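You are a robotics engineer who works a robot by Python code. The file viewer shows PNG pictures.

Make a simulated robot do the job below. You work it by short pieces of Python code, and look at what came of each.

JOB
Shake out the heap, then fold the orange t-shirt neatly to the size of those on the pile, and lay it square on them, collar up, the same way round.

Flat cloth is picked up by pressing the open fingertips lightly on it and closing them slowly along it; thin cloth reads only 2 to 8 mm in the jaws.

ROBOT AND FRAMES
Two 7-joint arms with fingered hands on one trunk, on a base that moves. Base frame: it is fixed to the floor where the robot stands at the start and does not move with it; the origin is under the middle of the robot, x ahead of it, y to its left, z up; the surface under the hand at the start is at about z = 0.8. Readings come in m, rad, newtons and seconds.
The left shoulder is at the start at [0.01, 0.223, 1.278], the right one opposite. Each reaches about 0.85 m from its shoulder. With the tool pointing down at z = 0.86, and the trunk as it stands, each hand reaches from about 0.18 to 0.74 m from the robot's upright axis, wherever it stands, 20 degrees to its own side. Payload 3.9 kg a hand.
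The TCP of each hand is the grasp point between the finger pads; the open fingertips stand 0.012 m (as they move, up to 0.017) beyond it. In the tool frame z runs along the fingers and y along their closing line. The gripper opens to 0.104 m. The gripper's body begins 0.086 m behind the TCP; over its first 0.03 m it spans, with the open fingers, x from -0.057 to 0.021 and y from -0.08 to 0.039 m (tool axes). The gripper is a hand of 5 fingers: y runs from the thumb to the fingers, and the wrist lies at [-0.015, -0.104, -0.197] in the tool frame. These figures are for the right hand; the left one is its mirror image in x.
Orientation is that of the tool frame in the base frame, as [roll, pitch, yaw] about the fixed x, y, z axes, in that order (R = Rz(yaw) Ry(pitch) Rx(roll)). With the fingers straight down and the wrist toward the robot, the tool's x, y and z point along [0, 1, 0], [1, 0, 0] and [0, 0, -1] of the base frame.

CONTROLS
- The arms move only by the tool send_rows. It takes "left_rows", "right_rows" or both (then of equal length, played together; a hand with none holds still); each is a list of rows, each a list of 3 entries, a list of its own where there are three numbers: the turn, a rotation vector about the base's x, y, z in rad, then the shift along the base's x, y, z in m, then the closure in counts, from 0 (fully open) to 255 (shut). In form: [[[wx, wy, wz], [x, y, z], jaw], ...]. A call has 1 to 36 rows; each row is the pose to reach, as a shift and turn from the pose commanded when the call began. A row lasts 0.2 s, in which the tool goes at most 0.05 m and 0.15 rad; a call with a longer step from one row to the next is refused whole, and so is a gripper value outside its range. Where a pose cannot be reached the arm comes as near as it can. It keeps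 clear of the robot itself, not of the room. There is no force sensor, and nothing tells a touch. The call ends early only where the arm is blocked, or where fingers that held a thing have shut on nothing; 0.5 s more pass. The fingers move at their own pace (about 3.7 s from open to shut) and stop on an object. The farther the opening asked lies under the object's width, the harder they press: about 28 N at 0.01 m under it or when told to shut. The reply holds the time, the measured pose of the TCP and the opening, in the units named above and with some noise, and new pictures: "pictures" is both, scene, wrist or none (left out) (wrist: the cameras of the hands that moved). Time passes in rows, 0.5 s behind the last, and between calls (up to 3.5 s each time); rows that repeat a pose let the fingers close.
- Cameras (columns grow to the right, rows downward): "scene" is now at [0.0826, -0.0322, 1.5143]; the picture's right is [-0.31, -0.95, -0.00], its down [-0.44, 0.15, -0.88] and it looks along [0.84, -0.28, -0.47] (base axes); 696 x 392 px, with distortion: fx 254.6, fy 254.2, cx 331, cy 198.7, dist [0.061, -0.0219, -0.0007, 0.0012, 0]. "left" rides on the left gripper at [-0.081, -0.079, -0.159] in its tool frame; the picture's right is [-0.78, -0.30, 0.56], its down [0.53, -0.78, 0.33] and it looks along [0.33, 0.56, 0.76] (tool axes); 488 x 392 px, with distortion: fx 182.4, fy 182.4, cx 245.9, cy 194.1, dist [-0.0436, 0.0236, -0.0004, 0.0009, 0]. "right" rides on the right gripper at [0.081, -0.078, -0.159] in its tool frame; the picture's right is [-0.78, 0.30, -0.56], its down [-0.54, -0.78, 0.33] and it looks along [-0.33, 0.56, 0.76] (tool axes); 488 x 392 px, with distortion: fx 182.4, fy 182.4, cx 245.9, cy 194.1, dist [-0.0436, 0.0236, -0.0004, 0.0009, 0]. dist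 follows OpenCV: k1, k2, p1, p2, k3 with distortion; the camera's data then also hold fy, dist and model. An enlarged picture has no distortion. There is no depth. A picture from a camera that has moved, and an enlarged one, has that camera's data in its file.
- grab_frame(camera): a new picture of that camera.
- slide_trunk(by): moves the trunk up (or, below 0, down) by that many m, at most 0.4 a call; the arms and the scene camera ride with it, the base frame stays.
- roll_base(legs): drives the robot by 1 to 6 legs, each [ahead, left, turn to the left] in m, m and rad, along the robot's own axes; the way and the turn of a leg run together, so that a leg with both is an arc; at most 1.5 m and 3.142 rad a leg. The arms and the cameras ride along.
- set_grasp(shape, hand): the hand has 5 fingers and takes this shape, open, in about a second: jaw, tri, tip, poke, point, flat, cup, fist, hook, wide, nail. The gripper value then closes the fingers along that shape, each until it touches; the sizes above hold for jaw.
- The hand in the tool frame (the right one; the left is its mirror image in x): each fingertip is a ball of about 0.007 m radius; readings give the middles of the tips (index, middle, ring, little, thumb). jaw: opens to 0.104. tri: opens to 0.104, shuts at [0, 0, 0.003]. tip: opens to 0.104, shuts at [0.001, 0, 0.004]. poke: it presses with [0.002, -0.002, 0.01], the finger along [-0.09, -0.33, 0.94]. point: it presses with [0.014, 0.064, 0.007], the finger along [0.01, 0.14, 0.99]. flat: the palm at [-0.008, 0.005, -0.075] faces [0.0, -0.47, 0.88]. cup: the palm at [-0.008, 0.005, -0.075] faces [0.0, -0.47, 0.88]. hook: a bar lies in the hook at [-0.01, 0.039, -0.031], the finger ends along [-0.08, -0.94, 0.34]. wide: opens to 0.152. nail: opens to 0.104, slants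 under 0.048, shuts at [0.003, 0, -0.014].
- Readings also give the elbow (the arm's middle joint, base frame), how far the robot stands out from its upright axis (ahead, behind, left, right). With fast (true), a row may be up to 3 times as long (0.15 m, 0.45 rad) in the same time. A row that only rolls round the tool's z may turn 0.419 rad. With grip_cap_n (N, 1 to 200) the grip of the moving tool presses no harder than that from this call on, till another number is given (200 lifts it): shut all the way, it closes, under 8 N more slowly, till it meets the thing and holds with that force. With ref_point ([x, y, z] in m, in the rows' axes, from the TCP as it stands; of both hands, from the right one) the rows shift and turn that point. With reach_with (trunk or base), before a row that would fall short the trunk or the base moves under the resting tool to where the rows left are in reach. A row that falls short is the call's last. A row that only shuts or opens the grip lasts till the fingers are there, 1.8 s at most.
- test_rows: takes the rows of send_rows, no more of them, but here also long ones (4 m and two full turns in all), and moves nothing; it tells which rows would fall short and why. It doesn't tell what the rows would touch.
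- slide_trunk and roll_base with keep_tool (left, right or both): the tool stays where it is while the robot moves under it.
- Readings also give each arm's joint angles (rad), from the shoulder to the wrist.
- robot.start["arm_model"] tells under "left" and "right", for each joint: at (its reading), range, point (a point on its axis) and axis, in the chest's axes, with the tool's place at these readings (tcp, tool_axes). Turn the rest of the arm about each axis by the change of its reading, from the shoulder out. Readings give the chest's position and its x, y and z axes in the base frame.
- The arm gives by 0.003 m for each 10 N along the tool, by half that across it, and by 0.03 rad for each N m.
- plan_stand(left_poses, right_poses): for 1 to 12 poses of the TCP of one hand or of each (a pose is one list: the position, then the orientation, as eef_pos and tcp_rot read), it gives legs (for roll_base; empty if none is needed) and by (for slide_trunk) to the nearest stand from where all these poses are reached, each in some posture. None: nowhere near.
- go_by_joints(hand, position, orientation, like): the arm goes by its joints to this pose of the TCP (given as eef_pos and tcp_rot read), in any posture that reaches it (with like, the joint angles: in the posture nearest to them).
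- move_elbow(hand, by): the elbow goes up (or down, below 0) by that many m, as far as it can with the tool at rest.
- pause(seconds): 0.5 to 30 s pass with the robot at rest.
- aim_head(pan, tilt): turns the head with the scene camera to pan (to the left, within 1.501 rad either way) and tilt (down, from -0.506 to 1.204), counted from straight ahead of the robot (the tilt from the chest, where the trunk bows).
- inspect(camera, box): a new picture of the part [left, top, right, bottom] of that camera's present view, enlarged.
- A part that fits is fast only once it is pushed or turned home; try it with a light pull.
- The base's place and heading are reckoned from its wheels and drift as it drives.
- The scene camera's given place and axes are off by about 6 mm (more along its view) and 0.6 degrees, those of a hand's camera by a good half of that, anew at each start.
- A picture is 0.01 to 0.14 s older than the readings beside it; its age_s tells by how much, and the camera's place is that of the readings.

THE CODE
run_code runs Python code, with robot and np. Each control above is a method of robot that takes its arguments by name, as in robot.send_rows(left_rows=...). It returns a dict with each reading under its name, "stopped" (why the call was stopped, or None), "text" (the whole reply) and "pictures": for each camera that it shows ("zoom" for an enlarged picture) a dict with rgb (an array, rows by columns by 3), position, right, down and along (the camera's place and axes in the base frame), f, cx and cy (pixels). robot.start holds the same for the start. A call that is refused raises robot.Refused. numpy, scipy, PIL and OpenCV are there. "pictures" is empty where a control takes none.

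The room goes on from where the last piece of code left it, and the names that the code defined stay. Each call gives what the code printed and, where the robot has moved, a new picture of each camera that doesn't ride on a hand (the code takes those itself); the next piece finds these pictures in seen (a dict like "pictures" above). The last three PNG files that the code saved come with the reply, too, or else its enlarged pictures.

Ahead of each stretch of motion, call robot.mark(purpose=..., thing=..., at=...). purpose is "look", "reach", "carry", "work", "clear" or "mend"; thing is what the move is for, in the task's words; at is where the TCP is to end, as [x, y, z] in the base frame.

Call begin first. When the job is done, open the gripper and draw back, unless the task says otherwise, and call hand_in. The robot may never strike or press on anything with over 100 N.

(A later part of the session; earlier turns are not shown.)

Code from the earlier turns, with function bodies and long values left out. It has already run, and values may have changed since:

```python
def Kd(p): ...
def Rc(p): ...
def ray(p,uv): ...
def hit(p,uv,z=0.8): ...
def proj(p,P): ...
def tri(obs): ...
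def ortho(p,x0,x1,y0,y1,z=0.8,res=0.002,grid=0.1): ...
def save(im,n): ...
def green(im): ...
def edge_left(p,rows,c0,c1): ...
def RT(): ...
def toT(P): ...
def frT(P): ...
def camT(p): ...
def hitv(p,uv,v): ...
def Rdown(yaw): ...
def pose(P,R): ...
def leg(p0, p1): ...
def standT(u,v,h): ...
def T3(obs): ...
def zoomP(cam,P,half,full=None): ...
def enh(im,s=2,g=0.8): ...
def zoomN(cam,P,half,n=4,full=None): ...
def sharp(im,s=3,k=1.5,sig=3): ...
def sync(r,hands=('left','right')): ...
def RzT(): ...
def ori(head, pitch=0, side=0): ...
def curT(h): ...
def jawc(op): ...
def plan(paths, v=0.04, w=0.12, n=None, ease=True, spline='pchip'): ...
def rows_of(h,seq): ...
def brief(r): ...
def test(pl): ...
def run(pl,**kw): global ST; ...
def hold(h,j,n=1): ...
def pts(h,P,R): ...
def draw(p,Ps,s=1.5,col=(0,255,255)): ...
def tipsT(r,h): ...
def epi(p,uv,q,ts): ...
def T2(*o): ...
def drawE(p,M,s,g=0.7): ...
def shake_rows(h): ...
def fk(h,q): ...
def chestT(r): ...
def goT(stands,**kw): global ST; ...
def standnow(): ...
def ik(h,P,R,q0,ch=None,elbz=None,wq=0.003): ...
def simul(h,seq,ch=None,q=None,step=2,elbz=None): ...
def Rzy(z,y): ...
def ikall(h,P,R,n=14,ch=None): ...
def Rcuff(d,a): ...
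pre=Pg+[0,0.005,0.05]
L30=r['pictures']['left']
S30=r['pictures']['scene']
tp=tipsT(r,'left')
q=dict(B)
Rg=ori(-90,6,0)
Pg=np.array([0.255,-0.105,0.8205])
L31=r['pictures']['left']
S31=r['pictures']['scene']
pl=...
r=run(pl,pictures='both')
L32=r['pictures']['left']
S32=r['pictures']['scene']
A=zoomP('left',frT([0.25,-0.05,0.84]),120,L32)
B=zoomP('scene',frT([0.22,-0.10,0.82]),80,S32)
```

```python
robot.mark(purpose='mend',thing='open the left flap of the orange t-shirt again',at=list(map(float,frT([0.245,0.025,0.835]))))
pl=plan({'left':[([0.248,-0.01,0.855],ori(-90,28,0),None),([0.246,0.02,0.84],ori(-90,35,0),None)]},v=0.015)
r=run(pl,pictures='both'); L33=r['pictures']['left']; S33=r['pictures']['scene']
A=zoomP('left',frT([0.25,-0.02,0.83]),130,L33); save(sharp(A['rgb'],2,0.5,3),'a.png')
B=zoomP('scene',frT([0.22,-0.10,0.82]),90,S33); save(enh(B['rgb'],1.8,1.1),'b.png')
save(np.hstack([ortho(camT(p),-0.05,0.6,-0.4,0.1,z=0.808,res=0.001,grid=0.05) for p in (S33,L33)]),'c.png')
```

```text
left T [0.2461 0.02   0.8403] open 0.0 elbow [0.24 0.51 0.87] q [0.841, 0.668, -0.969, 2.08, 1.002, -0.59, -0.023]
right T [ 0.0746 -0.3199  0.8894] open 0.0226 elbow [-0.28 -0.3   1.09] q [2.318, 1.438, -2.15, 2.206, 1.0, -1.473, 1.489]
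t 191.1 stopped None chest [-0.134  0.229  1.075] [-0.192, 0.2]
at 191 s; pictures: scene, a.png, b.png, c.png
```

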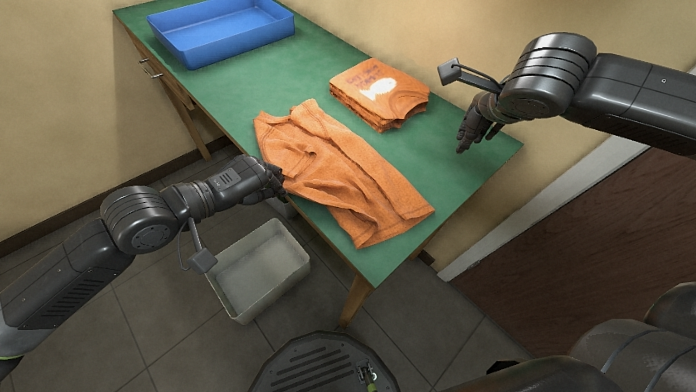

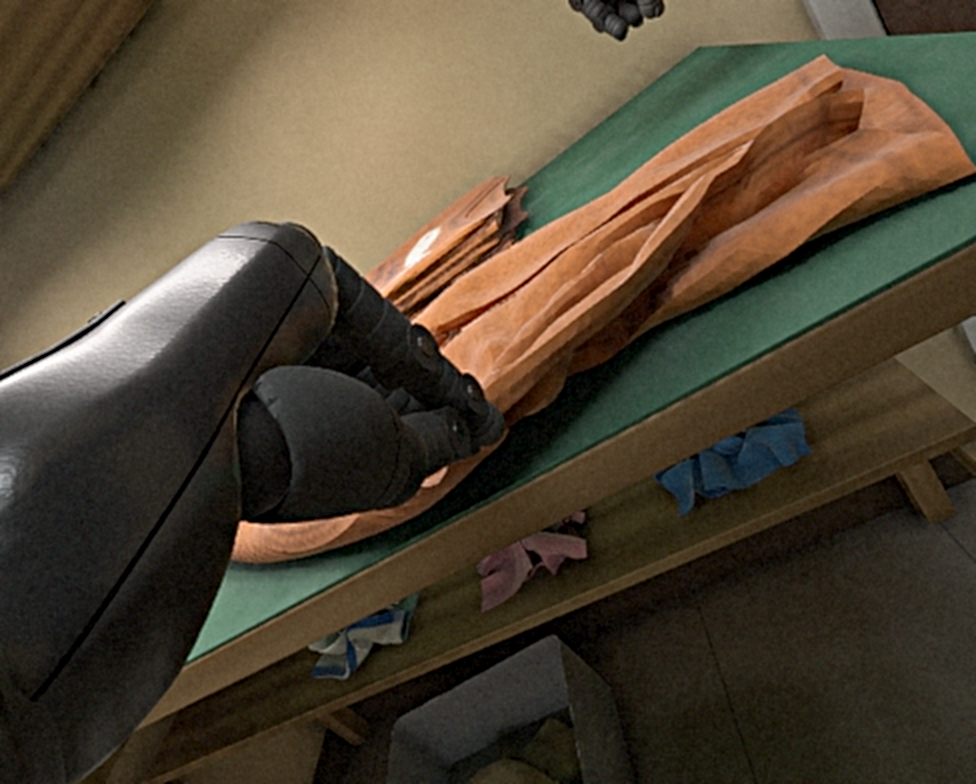

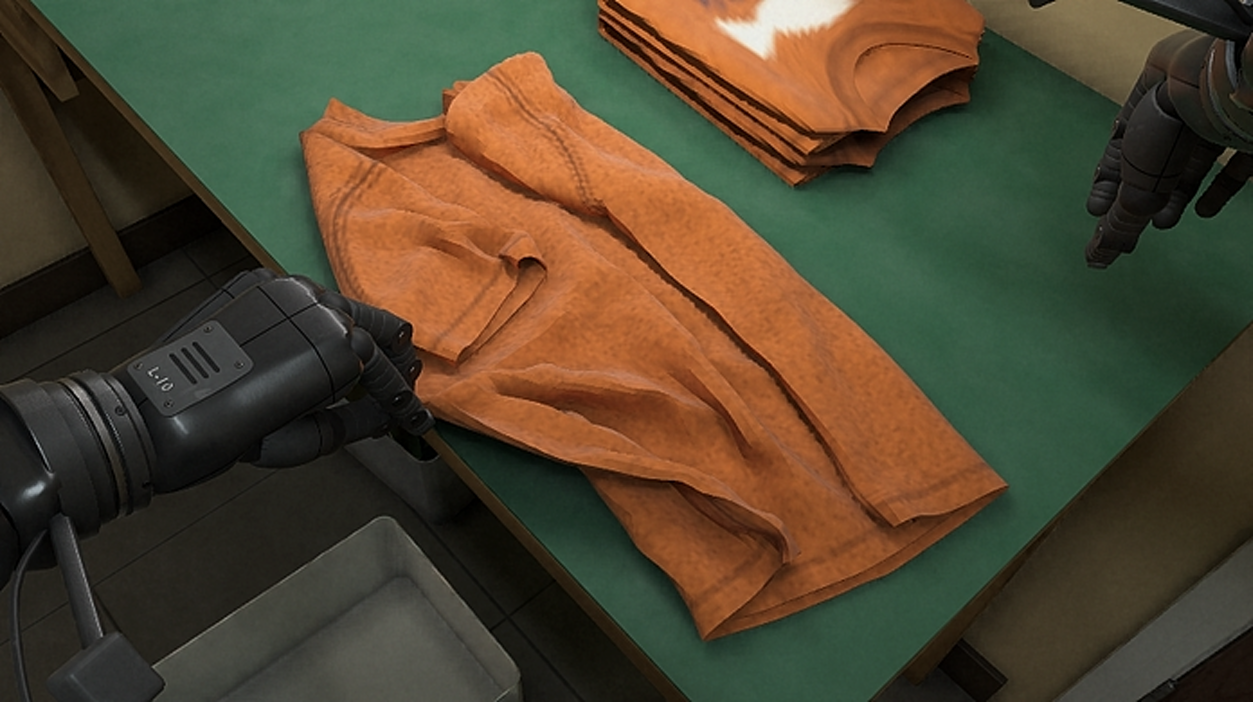

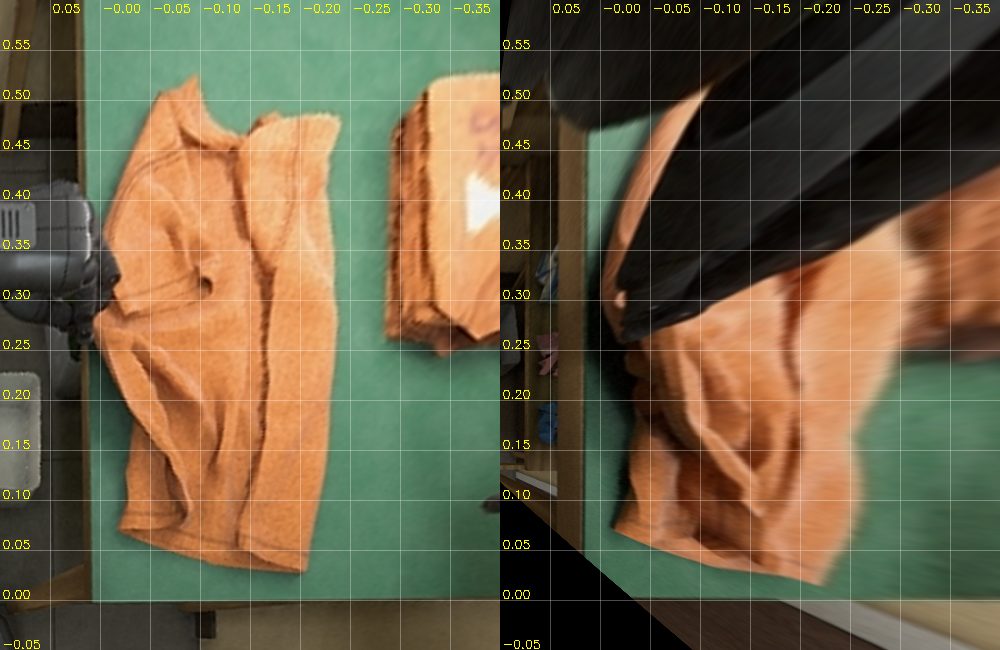

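```python
j=jawc(0.03); seq=hold('left',j)
mv=plan({'left':[([0.25,0.045,0.862],None,None),([0.29,0.0,0.91],ori(-80,15,10),None),([0.31,-0.07,0.895],ori(-72,5,15),None)]},v=0.03)['left']
seq+=[(P,R,j) for P,R,_ in mv]
RR=ori(80,0,0)
mr=plan({'right':[([0.08,-0.24,0.91],ori(10,0,0),None),([0.075,-0.11,0.895],RR,jawc(0.035))]},w=0.14)['right']
print(len(seq),len(mr)); simul('right',mr,step=3)
for a in mr[::4]: print(pts('right',*a[:2]))
print(pts('left',*seq[-1][:2]))
n=max(len(seq),len(mr)); pl={'left':seq+[seq[-1]]*(n-len(seq)),'right':mr+[mr[-1]]*(n-len(mr))}
t=test(pl)
```

```text
10 20
[ 0.076 -0.317  0.892] err 0.0000 elb [-0.28 -0.3   1.09] [ 2.32  1.46 -2.15  2.21  1.   -1.44  1.41]
[ 0.078 -0.297  0.902] err 0.0000 elb [-0.31 -0.29  1.07] [ 2.36  1.57 -2.11  2.23  1.12 -1.25  0.95]
[ 0.079 -0.271  0.908] err 0.0000 elb [-0.32 -0.29  1.06] [ 2.38  1.62 -2.09  2.2   1.36 -1.12  0.45]
[ 0.08  -0.241  0.91 ] err 0.0000 elb [-0.32 -0.29  1.07] [ 2.39  1.61 -2.1   2.15  1.66 -1.06 -0.04]
[ 0.079 -0.205  0.909] err 0.0000 elb [-0.3  -0.3   1.08] [ 2.37  1.53 -2.11  2.11  1.93 -1.07 -0.49]
[ 0.078 -0.162  0.904] err 0.0000 elb [-0.27 -0.31  1.1 ] [ 2.31  1.4  -2.11  2.09  2.15 -1.11 -0.86]
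[ 0.075 -0.116  0.896] err 0.0000 elb [-0.22 -0.31  1.12] [ 2.23  1.25 -2.09  2.1   2.28 -1.15 -1.14]
[ 0.075 -0.11   0.895] err 0.0000 elb [-0.21 -0.31  1.12] [ 2.22  1.23 -2.08  2.1   2.29 -1.15 -1.17]
{'wrist': array([ 0.0121, -0.2335,  1.089 ]), 'cam': array([ 0.1083, -0.209 ,  1.051 ])}
{'wrist': array([-0.019 , -0.2503,  1.1012]), 'cam': array([ 0.0506, -0.1796,  1.0632])}
{'wrist': array([-0.0237, -0.269 ,  1.1067]), 'cam': array([-0.0008, -0.1724,  1.0687])}
{'wrist': array([-0.0003, -0.2738,  1.1055]), 'cam': array([-0.0307, -0.1794,  1.0675])}
{'wrist': array([ 0.0443, -0.2454,  1.0984]), 'cam': array([-0.0306, -0.1803,  1.0604])}
{'wrist': array([0.238 , 0.0333, 1.0794]), 'cam': array([ 0.1686, -0.0211,  1.0202])}
20 rows: every row is in reach
at 191 s; pictures: scene
```

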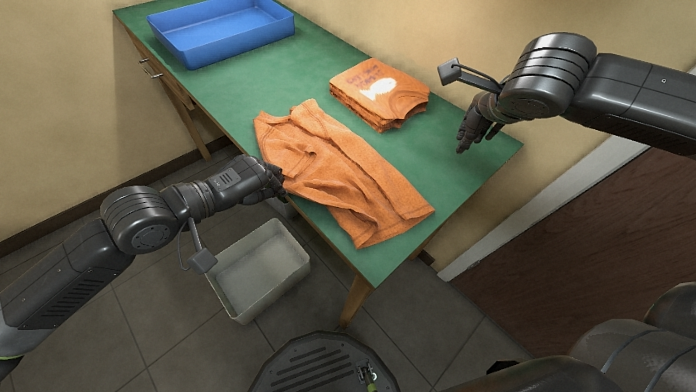

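```python
robot.mark(purpose='mend',thing='left cuff and hem corner of the orange t-shirt',at=list(map(float,frT([0.31,-0.08,0.83]))))
Bold=B; Aold=A
r=run(pl,pictures='both'); L34=r['pictures']['left']; S34=r['pictures']['scene']; R34=r['pictures']['right']
A=zoomP('left',frT([0.31,-0.07,0.82]),85,L34); save(sharp(A['rgb'],2,0.5,3),'a.png')
C=zoomP('right',frT([0.08,-0.07,0.82]),75,R34); save(sharp(C['rgb'],2,0.5,3),'c.png')
B=zoomP('scene',frT([0.2,-0.07,0.82]),85,S34); save(enh(B['rgb'],1.8,1.0),'b.png')
```

```text
left T [ 0.3102 -0.0702  0.8953] open 0.0317 elbow [0.29 0.31 0.97] q [1.367, 0.141, -1.122, 1.681, 0.67, -1.44, 0.407]
right T [ 0.0749 -0.1096  0.895 ] open 0.0338 elbow [-0.21 -0.31  1.12] q [2.244, 1.223, -2.101, 2.11, 2.29, -1.143, -1.154]
t 196.6 stopped None chest [-0.134  0.228  1.074] [-0.192, 0.2]
at 197 s; pictures: scene, a.png, c.png, b.png
```

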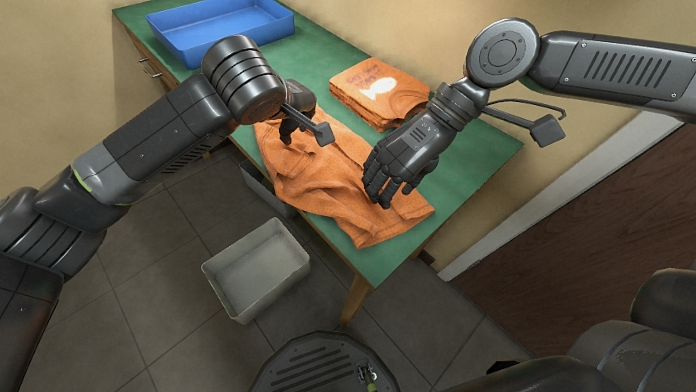

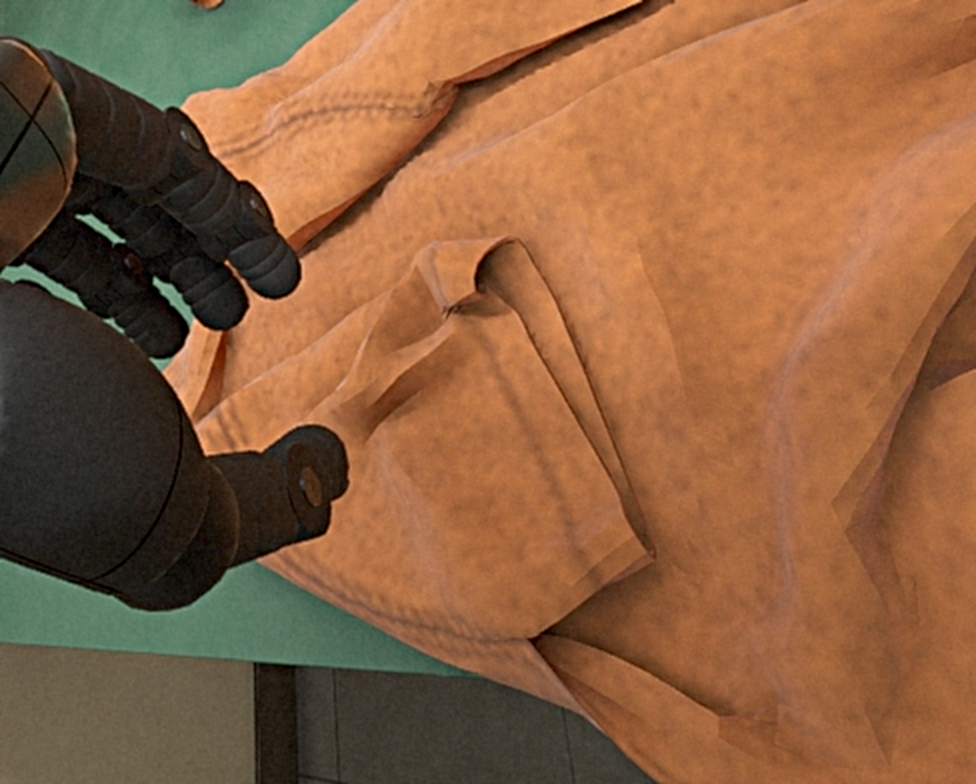

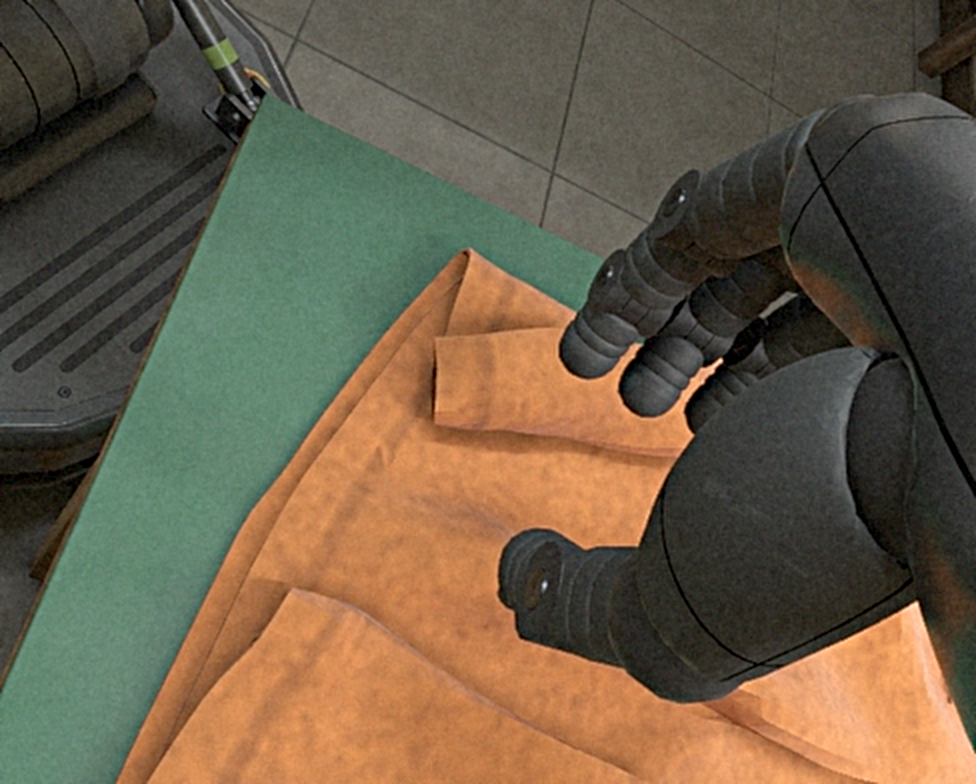

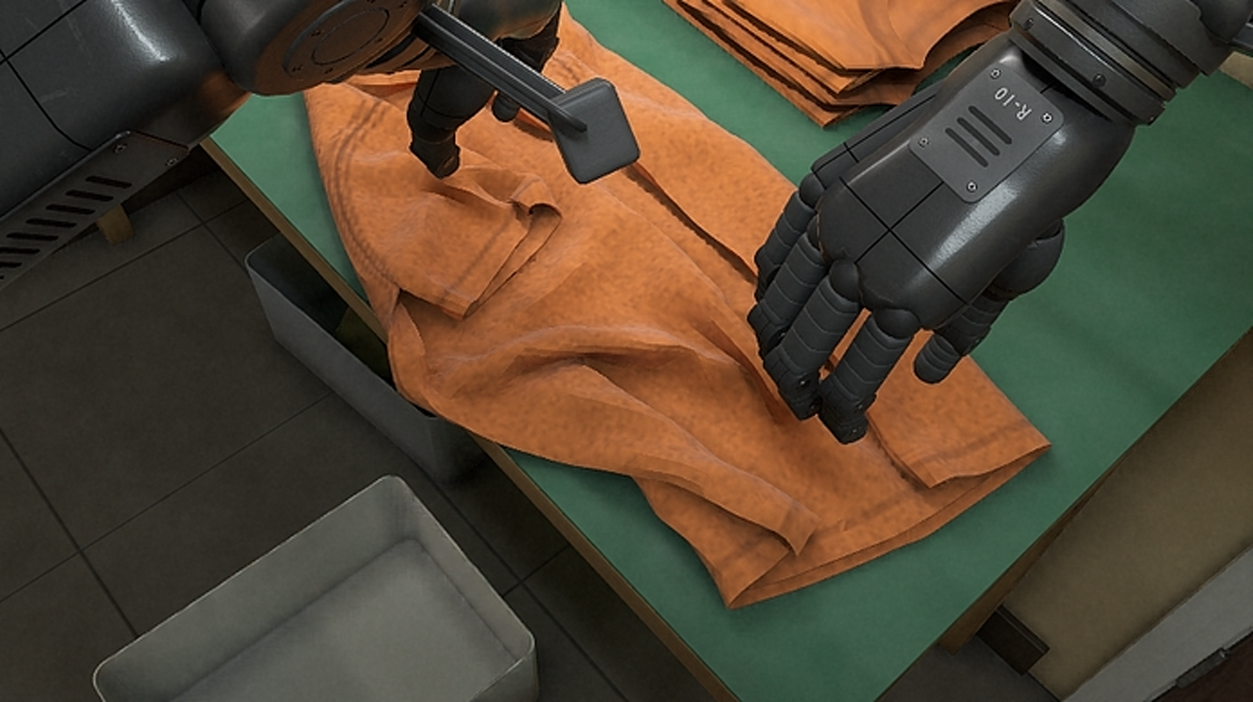

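```python
print(T2((A,(490,255),2),(B,(545,205),1.8)))
print(T2((A,(652,555),2),(B,(465,317),1.8)))
print(T2((C,(436,338),2),(B,(798,555),1.8)))
print(T2((C,(436,424),2),(B,(798,555),1.8)))
print(T2((C,(470,250),2),(B,(730,607),1.8)))
save(enh(A['rgb'],2,1.0),'a.png'); save(enh(B['rgb'],1.8,1.0),'b.png'); save(enh(C['rgb'],2,1.0),'c.png')
```

```text
(array([ 0.3369, -0.1272,  0.776 ]), array([0.0049, 0.0049]))
(array([ 0.2818, -0.0253,  0.8025]), array([0.0021, 0.0021]))
(array([ 0.0638, -0.0578,  0.8126]), array([0.0024, 0.0024]))
(array([ 0.0749, -0.0722,  0.7852]), array([0.003, 0.003]))
(array([ 0.0691, -0.0195,  0.8025]), array([0.0012, 0.0012]))
at 197 s; pictures: a.png, b.png, c.png
```

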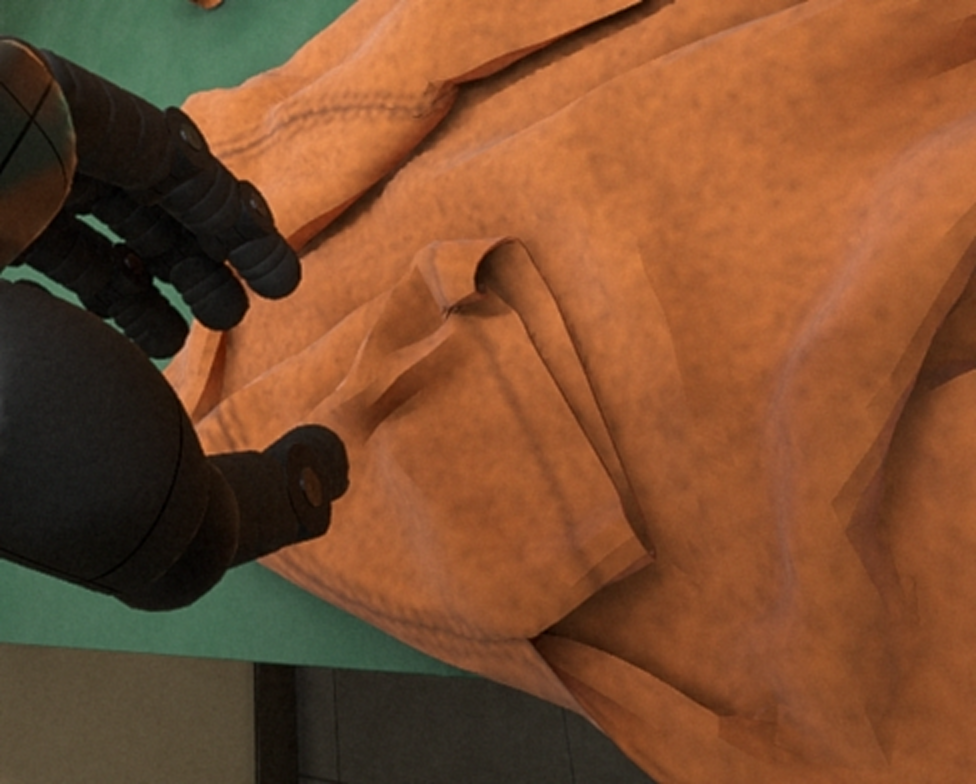

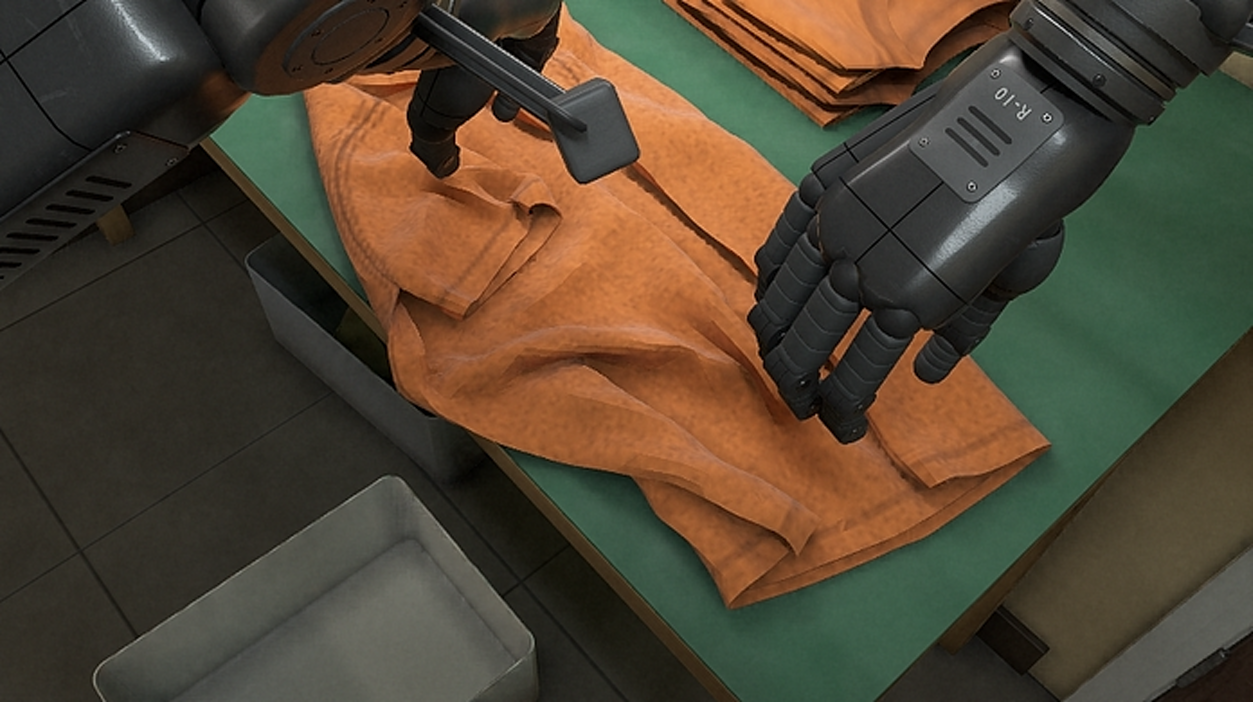

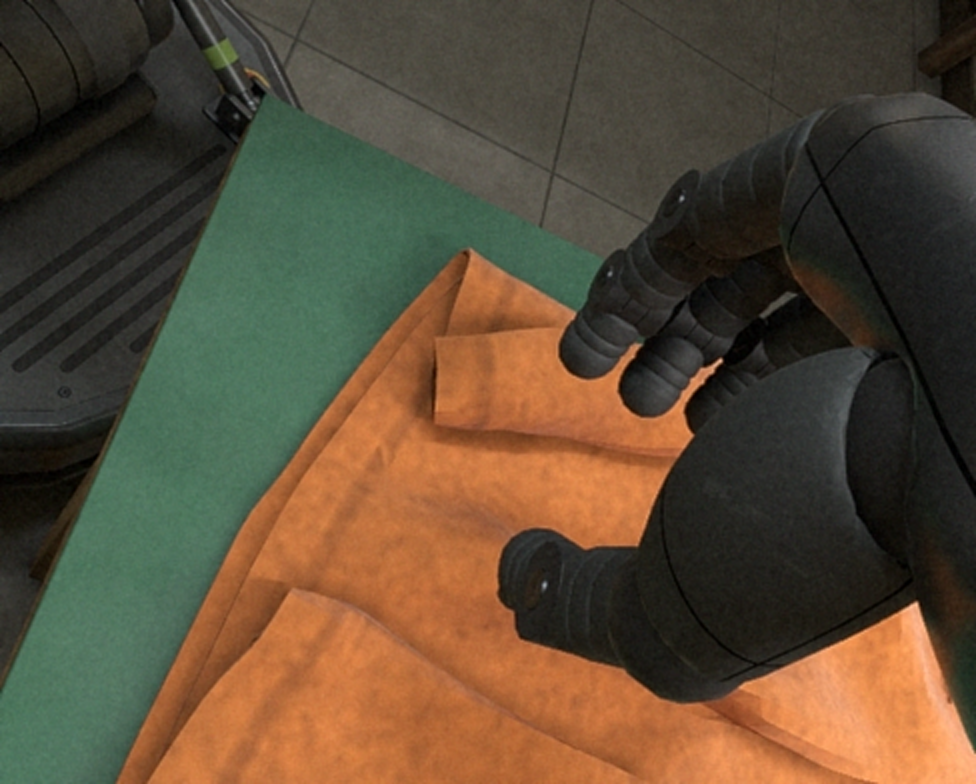

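```python
Sf=robot.grab_frame(camera='scene')['pictures']['scene']
Lf=robot.grab_frame(camera='left')['pictures']['left']
Rf=robot.grab_frame(camera='right')['pictures']['right']
Z1=zoomP('scene',frT([0.32,-0.075,0.815]),34,Sf)
Z2=zoomP('scene',frT([0.09,-0.06,0.81]),34,Sf)
Z3=zoomP('left',frT([0.32,-0.075,0.815]),50,Lf)
print(Z1['rgb'].shape,Z2['rgb'].shape,Z3['rgb'].shape)
save(enh(Z1['rgb'],2,0.9),'a.png'); save(enh(Z2['rgb'],2,0.9),'b.png'); save(enh(Z3['rgb'],2,0.9),'c.png')
```

```text
(390, 696, 3) (390, 696, 3) (392, 488, 3)
at 197 s; pictures: a.png, b.png, c.png
```

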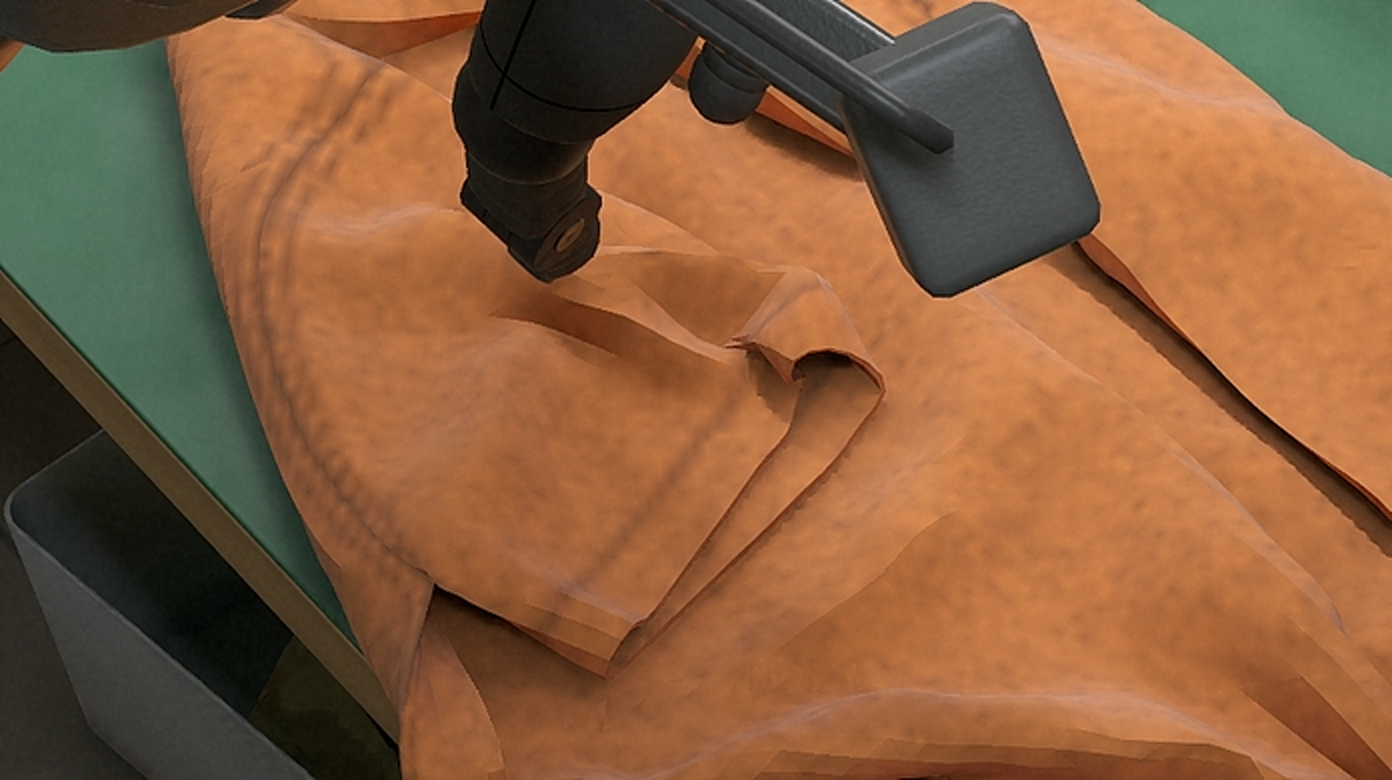

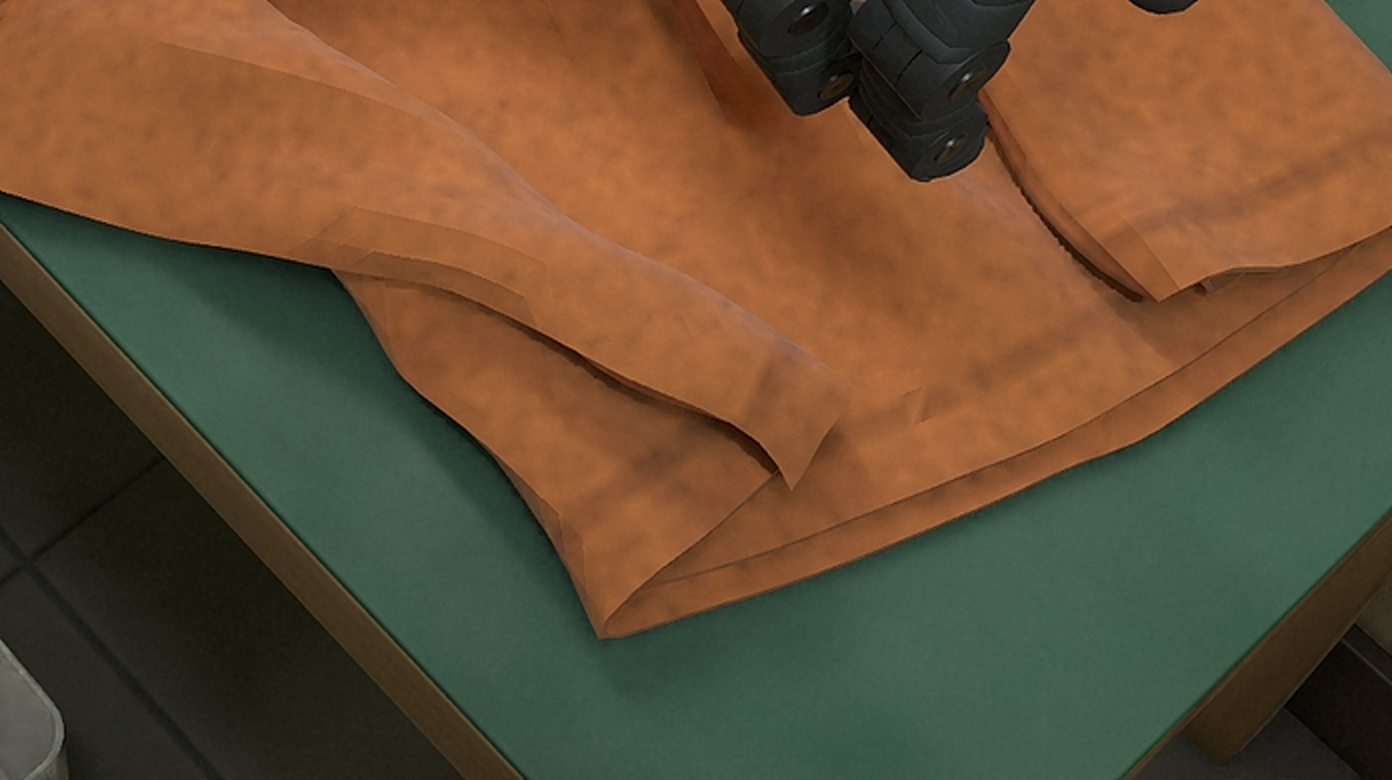

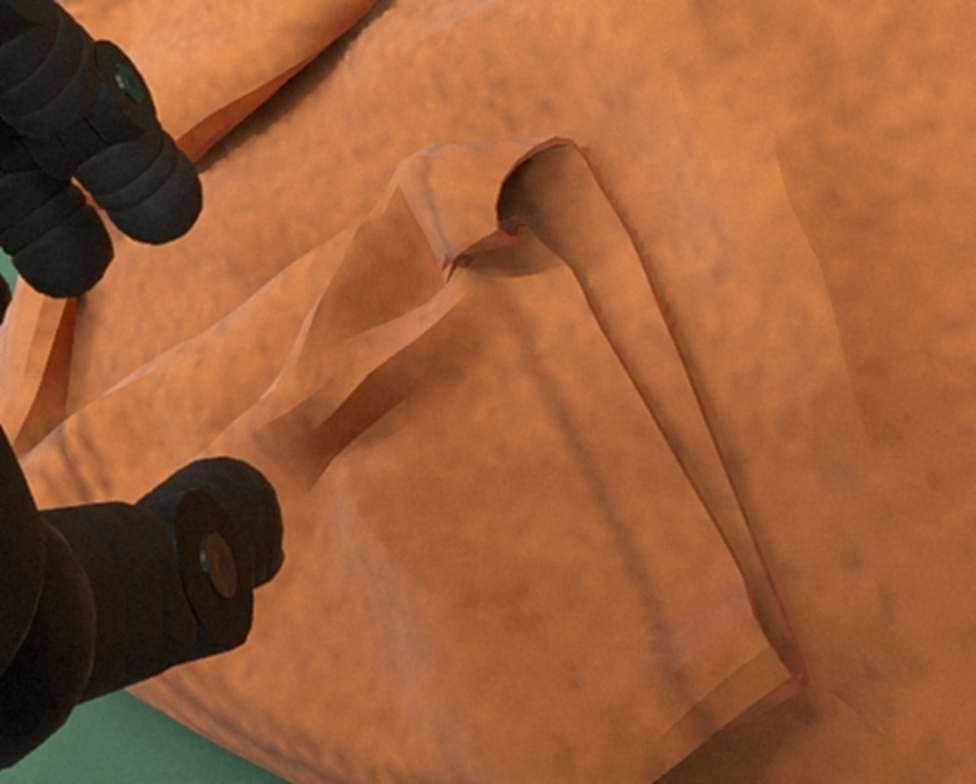

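```python
np.set_printoptions(precision=4,suppress=True)
for a,b in [((735,345),(450,268)),((884,388),(578,148)),((800,272),(410,165)),((608,676),(805,685)),((640,622),(790,675)),((795,378),(510,235)),((790,425),(570,268)),((500,315),(312,485))]:
    print(a,T2((Z1,a,2),(Z3,b,2)), toT(hit(Z1,np.array(a)/2,0.81)), toT(hit(Z3,np.array(b)/2,0.81)))
print(T2((Z2,(790,488),2),(C,(436,338),2)),T2((Z2,(848,400),2),(C,(436,424),2)),T2((Z2,(603,637),2),(C,(470,250),2)),T2((Z2,(1160,298),2),(C,(293,590),2)))
im=ortho(camT(Sf),-0.02,0.58,-0.52,0.08,0.805,0.0007,0.05)
save(im,'a.png')
```

```text
(735, 345) (array([ 0.3722, -0.1202,  0.7561]), array([0.0019, 0.0019])) [[ 0.3318 -0.0914  0.81  ]] [[ 0.3283 -0.0999  0.81  ]]
(884, 388) (array([ 0.3092, -0.118 ,  0.7962]), array([0.0041, 0.0041])) [[ 0.3028 -0.108   0.81  ]] [[ 0.297  -0.1141  0.81  ]]
(800, 272) (array([ 0.4038, -0.1632,  0.728 ]), array([0.0022, 0.0022])) [[ 0.34   -0.1151  0.81  ]] [[ 0.3351 -0.1229  0.81  ]]
(608, 676) (array([ 0.2837, -0.0246,  0.7978]), array([0.0022, 0.0022])) [[ 0.2779 -0.0195  0.81  ]] [[ 0.2751 -0.0252  0.81  ]]
(640, 622) (array([ 0.2703, -0.0255,  0.8272]), array([0.0022, 0.0022])) [[ 0.2847 -0.0322  0.81  ]] [[ 0.277  -0.0266  0.81  ]]
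(795, 378) (array([ 0.3449, -0.1179,  0.7693]), array([0.0022, 0.0022])) [[ 0.3166 -0.0954  0.81  ]] [[ 0.3139 -0.1024  0.81  ]]
(790, 425) (array([ 0.3237, -0.1018,  0.7825]), array([0.0032, 0.0032])) [[ 0.3069 -0.0865  0.81  ]] [[ 0.3024 -0.0933  0.81  ]]
(500, 315) (array([ 0.3927, -0.0706,  0.784 ]), array([0.0005, 0.0005])) [[ 0.3693 -0.0582  0.81  ]] [[ 0.3683 -0.0654  0.81  ]]
(array([ 0.0642, -0.0576,  0.8122]), array([0.0027, 0.0027])) (array([ 0.0718, -0.0804,  0.8067]), array([0.0015, 0.0015])) (array([ 0.0692, -0.019 ,  0.8018]), array([0.0011, 0.0011])) (array([ 0.047 , -0.1351,  0.8117]), array([0.0034, 0.0034]))
at 197 s; pictures: a.png
```

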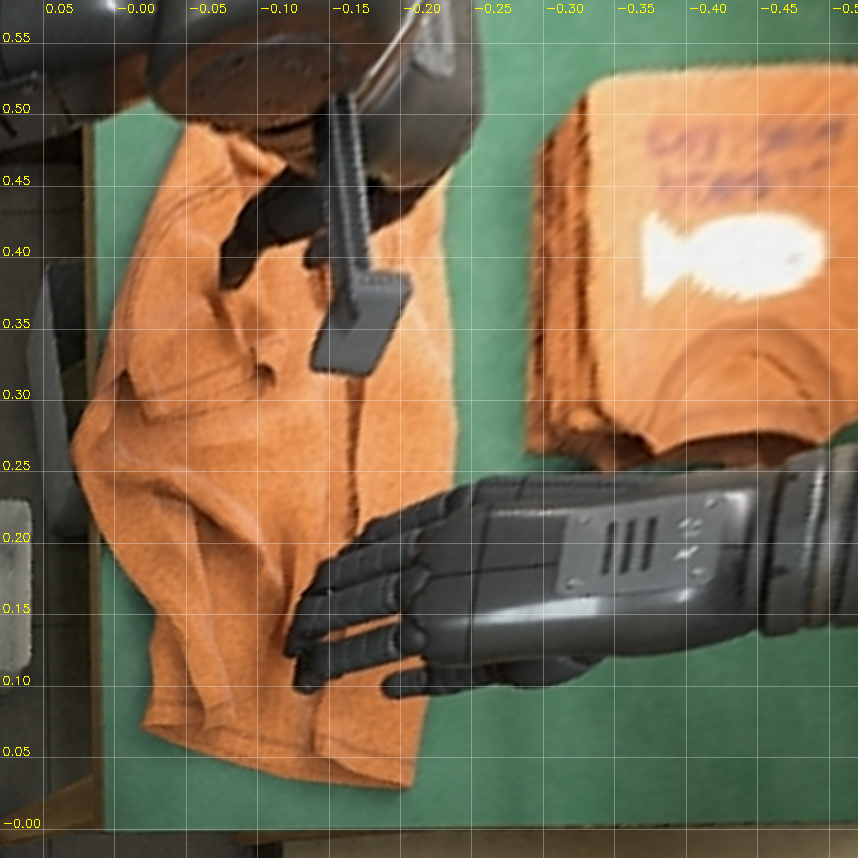

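```python
for nm,uv in [('shoulder seam end',(385,60)),('armpit',(432,585)),('cuff top',(884,388)),('hump',(800,275)),('arch top',(830,350))]:
    print(nm,[toT(hit(Z1,np.array(uv)/2,z))[0].round(3) for z in (0.81,0.82,0.83)])
print([toT(hit(Z3,np.array((520,165))/2,z))[0].round(3) for z in (0.81,0.82,0.83)])
def tipsP(h,P,R,op):
    s=1 if h=='right' else -1
    y=op/2+0.007
    t=np.array([[0.006*s,y,0.004],[-0.011*s,y,0.004],[-0.028*s,y,0],[-0.042*s,y,-0.014],[0,-y,0.003]])
    return np.array(P)+R.apply(t)
PL=[0.316,-0.104,0.819]; RL=ori(-75,3,5); PR=[0.080,-0.066,0.8162]; RR=ori(95,0,0)
print(tipsP('left',PL,RL,0.04)); print(tipsP('right',PR,RR,0.04))
pl=plan({'left':[([0.316,-0.102,0.85],RL,jawc(0.04)),(PL,RL,jawc(0.04)),([0.35,-0.06,0.89],ori(-78,0,12),255),([0.40,0.04,0.915],ori(-82,-10,15),255),([0.40,-0.05,0.94],ori(-82,0,20),255),([0.40,-0.18,0.84],ori(-82,8,28),255)],
         'right':[([0.08,-0.067,0.85],RR,jawc(0.04)),(PR,RR,jawc(0.04)),([0.065,-0.045,0.85],RR,255),([0.047,0.02,0.848],ori(92,0,0),255),([0.047,-0.03,0.865],ori(90,0,0),255),([0.05,-0.085,0.826],ori(90,0,0),255)]})
t=test(pl); simul('right',pl['right'],step=3); simul('left',pl['left'],step=3)
```

```text
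shoulder seam end [array([ 0.45 , -0.083,  0.81 ]), array([ 0.439, -0.078,  0.82 ]), array([ 0.429, -0.073,  0.83 ])]
armpit [array([ 0.318, -0.006,  0.81 ]), array([ 0.31 , -0.003,  0.82 ]), array([0.302, 0.001, 0.83 ])]
cuff top [array([ 0.303, -0.108,  0.81 ]), array([ 0.296, -0.102,  0.82 ]), array([ 0.288, -0.096,  0.83 ])]
hump [array([ 0.339, -0.115,  0.81 ]), array([ 0.331, -0.109,  0.82 ]), array([ 0.323, -0.103,  0.83 ])]
arch top [array([ 0.318, -0.106,  0.81 ]), array([ 0.311, -0.1  ,  0.82 ]), array([ 0.303, -0.094,  0.83 ])]
[array([ 0.31 , -0.115,  0.81 ]), array([ 0.303, -0.11 ,  0.82 ]), array([ 0.296, -0.106,  0.83 ])]
[[ 0.3176 -0.1317  0.8159]
 [ 0.3339 -0.1273  0.8174]
 [ 0.3499 -0.1227  0.8229]
 [ 0.362  -0.1186  0.838 ]
 [ 0.3093 -0.078   0.8146]]
[[ 0.0717 -0.0396  0.8122]
 [ 0.0886 -0.0381  0.8122]
 [ 0.1055 -0.0367  0.8162]
 [ 0.1195 -0.0354  0.8302]
 [ 0.0824 -0.0929  0.8132]]
17 rows: every row is in reach
[ 0.077 -0.096  0.89 ] err 0.0000 elb [-0.2  -0.31  1.13] [ 2.22  1.18 -2.1   2.12  2.3  -1.13 -1.19]
[ 0.08  -0.065  0.817] err 0.0000 elb [-0.14 -0.31  1.11] [ 2.02  1.03 -2.14  2.1   2.23 -1.   -1.37]
[ 0.059 -0.027  0.85 ] err 0.0000 elb [-0.15 -0.31  1.13] [ 2.11  1.03 -2.12  2.25  2.22 -0.96 -1.2 ]
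[0.047 0.011 0.852] err 0.0000 elb [-0.13 -0.3   1.14] [ 2.14  0.97 -2.13  2.36  2.15 -0.83 -1.  ]
[ 0.047 -0.049  0.862] err 0.0000 elb [-0.19 -0.31  1.13] [ 2.17  1.15 -2.13  2.27  2.23 -1.02 -1.18]
[ 0.05  -0.082  0.832] err 0.0000 elb [-0.2  -0.31  1.11] [ 2.11  1.19 -2.17  2.19  2.2  -1.04 -1.31]
[ 0.05  -0.085  0.826] err 0.0000 elb [-0.2  -0.31  1.11] [ 2.09  1.19 -2.18  2.18  2.2  -1.04 -1.33]
[ 0.312 -0.08   0.889] err 0.0000 elb [0.29 0.3  0.96] [ 1.36  0.12 -1.11  1.61  0.7  -1.4   0.37]
[ 0.317 -0.103  0.821] err 0.0000 elb [0.27 0.3  0.93] [ 1.26  0.08 -1.12  1.42  0.77 -1.22  0.25]
[ 0.366 -0.031  0.899] err 0.0000 elb [0.3  0.34 0.98] [ 1.42  0.23 -1.05  1.52  0.94 -1.42  0.08]
[0.4   0.024 0.924] err 0.0000 elb [0.31 0.37 1.  ] [ 1.47  0.34 -1.02  1.56  1.03 -1.49 -0.07]
[ 0.4   -0.091  0.931] err 0.0000 elb [0.29 0.29 1.01] [ 1.5   0.1  -1.09  1.32  0.83 -1.28 -0.04]
[ 0.4   -0.171  0.855] err 0.0000 elb [0.26 0.24 0.98] [ 1.41 -0.1  -1.2   1.04  0.6  -0.98  0.02]
[ 0.4  -0.18  0.84] err 0.0000 elb [0.25 0.23 0.97] [ 1.39 -0.12 -1.21  0.99  0.57 -0.93  0.03]
at 197 s; pictures: scene
```

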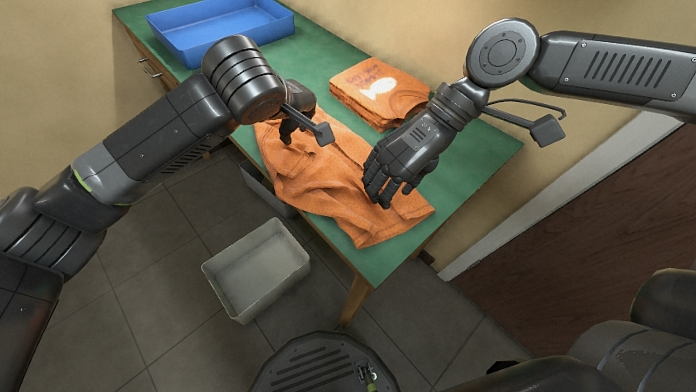

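```python
robot.mark(purpose='mend',thing='left flap of the orange t-shirt (cuff and hem corner)',at=list(frT([0.316,-0.104,0.821])))
PL=[0.313,-0.103,0.821]; RL=ori(-75,0,3); PR=[0.080,-0.066,0.819]; RR=ori(95,0,0)
pl=plan({'left':[([0.313,-0.102,0.85],RL,jawc(0.042)),(PL,RL,jawc(0.042))],
         'right':[([0.08,-0.067,0.85],RR,jawc(0.042)),(PR,RR,jawc(0.042))]},v=0.025)
r=run(pl,pictures='both')
print(tipsT(r,'left')); print(tipsT(r,'right'))
P_=r['pictures']; L35,R35,S35=P_['left'],P_['right'],P_['scene']
Z1=zoomP('left',frT(PL),50,L35); Z2=zoomP('right',frT(PR),50,R35); Z3=zoomP('scene',frT([0.2,-0.08,0.81]),60,S35)
save(enh(Z1['rgb'],2,0.8),'a.png'); save(enh(Z2['rgb'],2,0.8),'b.png'); save(enh(Z3['rgb'],2,0.9),'c.png')
```

```text
left T [ 0.3136 -0.1029  0.821 ] open 0.0418 elbow [0.27 0.29 0.94] q [1.274, 0.059, -1.096, 1.377, 0.827, -1.264, 0.232]
right T [ 0.0804 -0.065   0.8188] open 0.0415 elbow [-0.14 -0.31  1.12] q [2.026, 1.021, -2.135, 2.096, 2.239, -1.007, -1.363]
t 198.4 stopped None chest [-0.134  0.228  1.075] [-0.192, 0.2]
[[ 0.3151 -0.1312  0.8167]
 [ 0.332  -0.1277  0.8178]
 [ 0.3478 -0.1236  0.8214]
 [ 0.3611 -0.1224  0.8365]
 [ 0.3055 -0.0746  0.8182]]
[[ 0.0721 -0.038   0.8143]
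 [ 0.089  -0.0369  0.8153]
 [ 0.1045 -0.0347  0.8184]
 [ 0.12   -0.0311  0.8307]
 [ 0.0826 -0.0927  0.8162]]
at 198 s; pictures: scene, a.png, b.png, c.png
```

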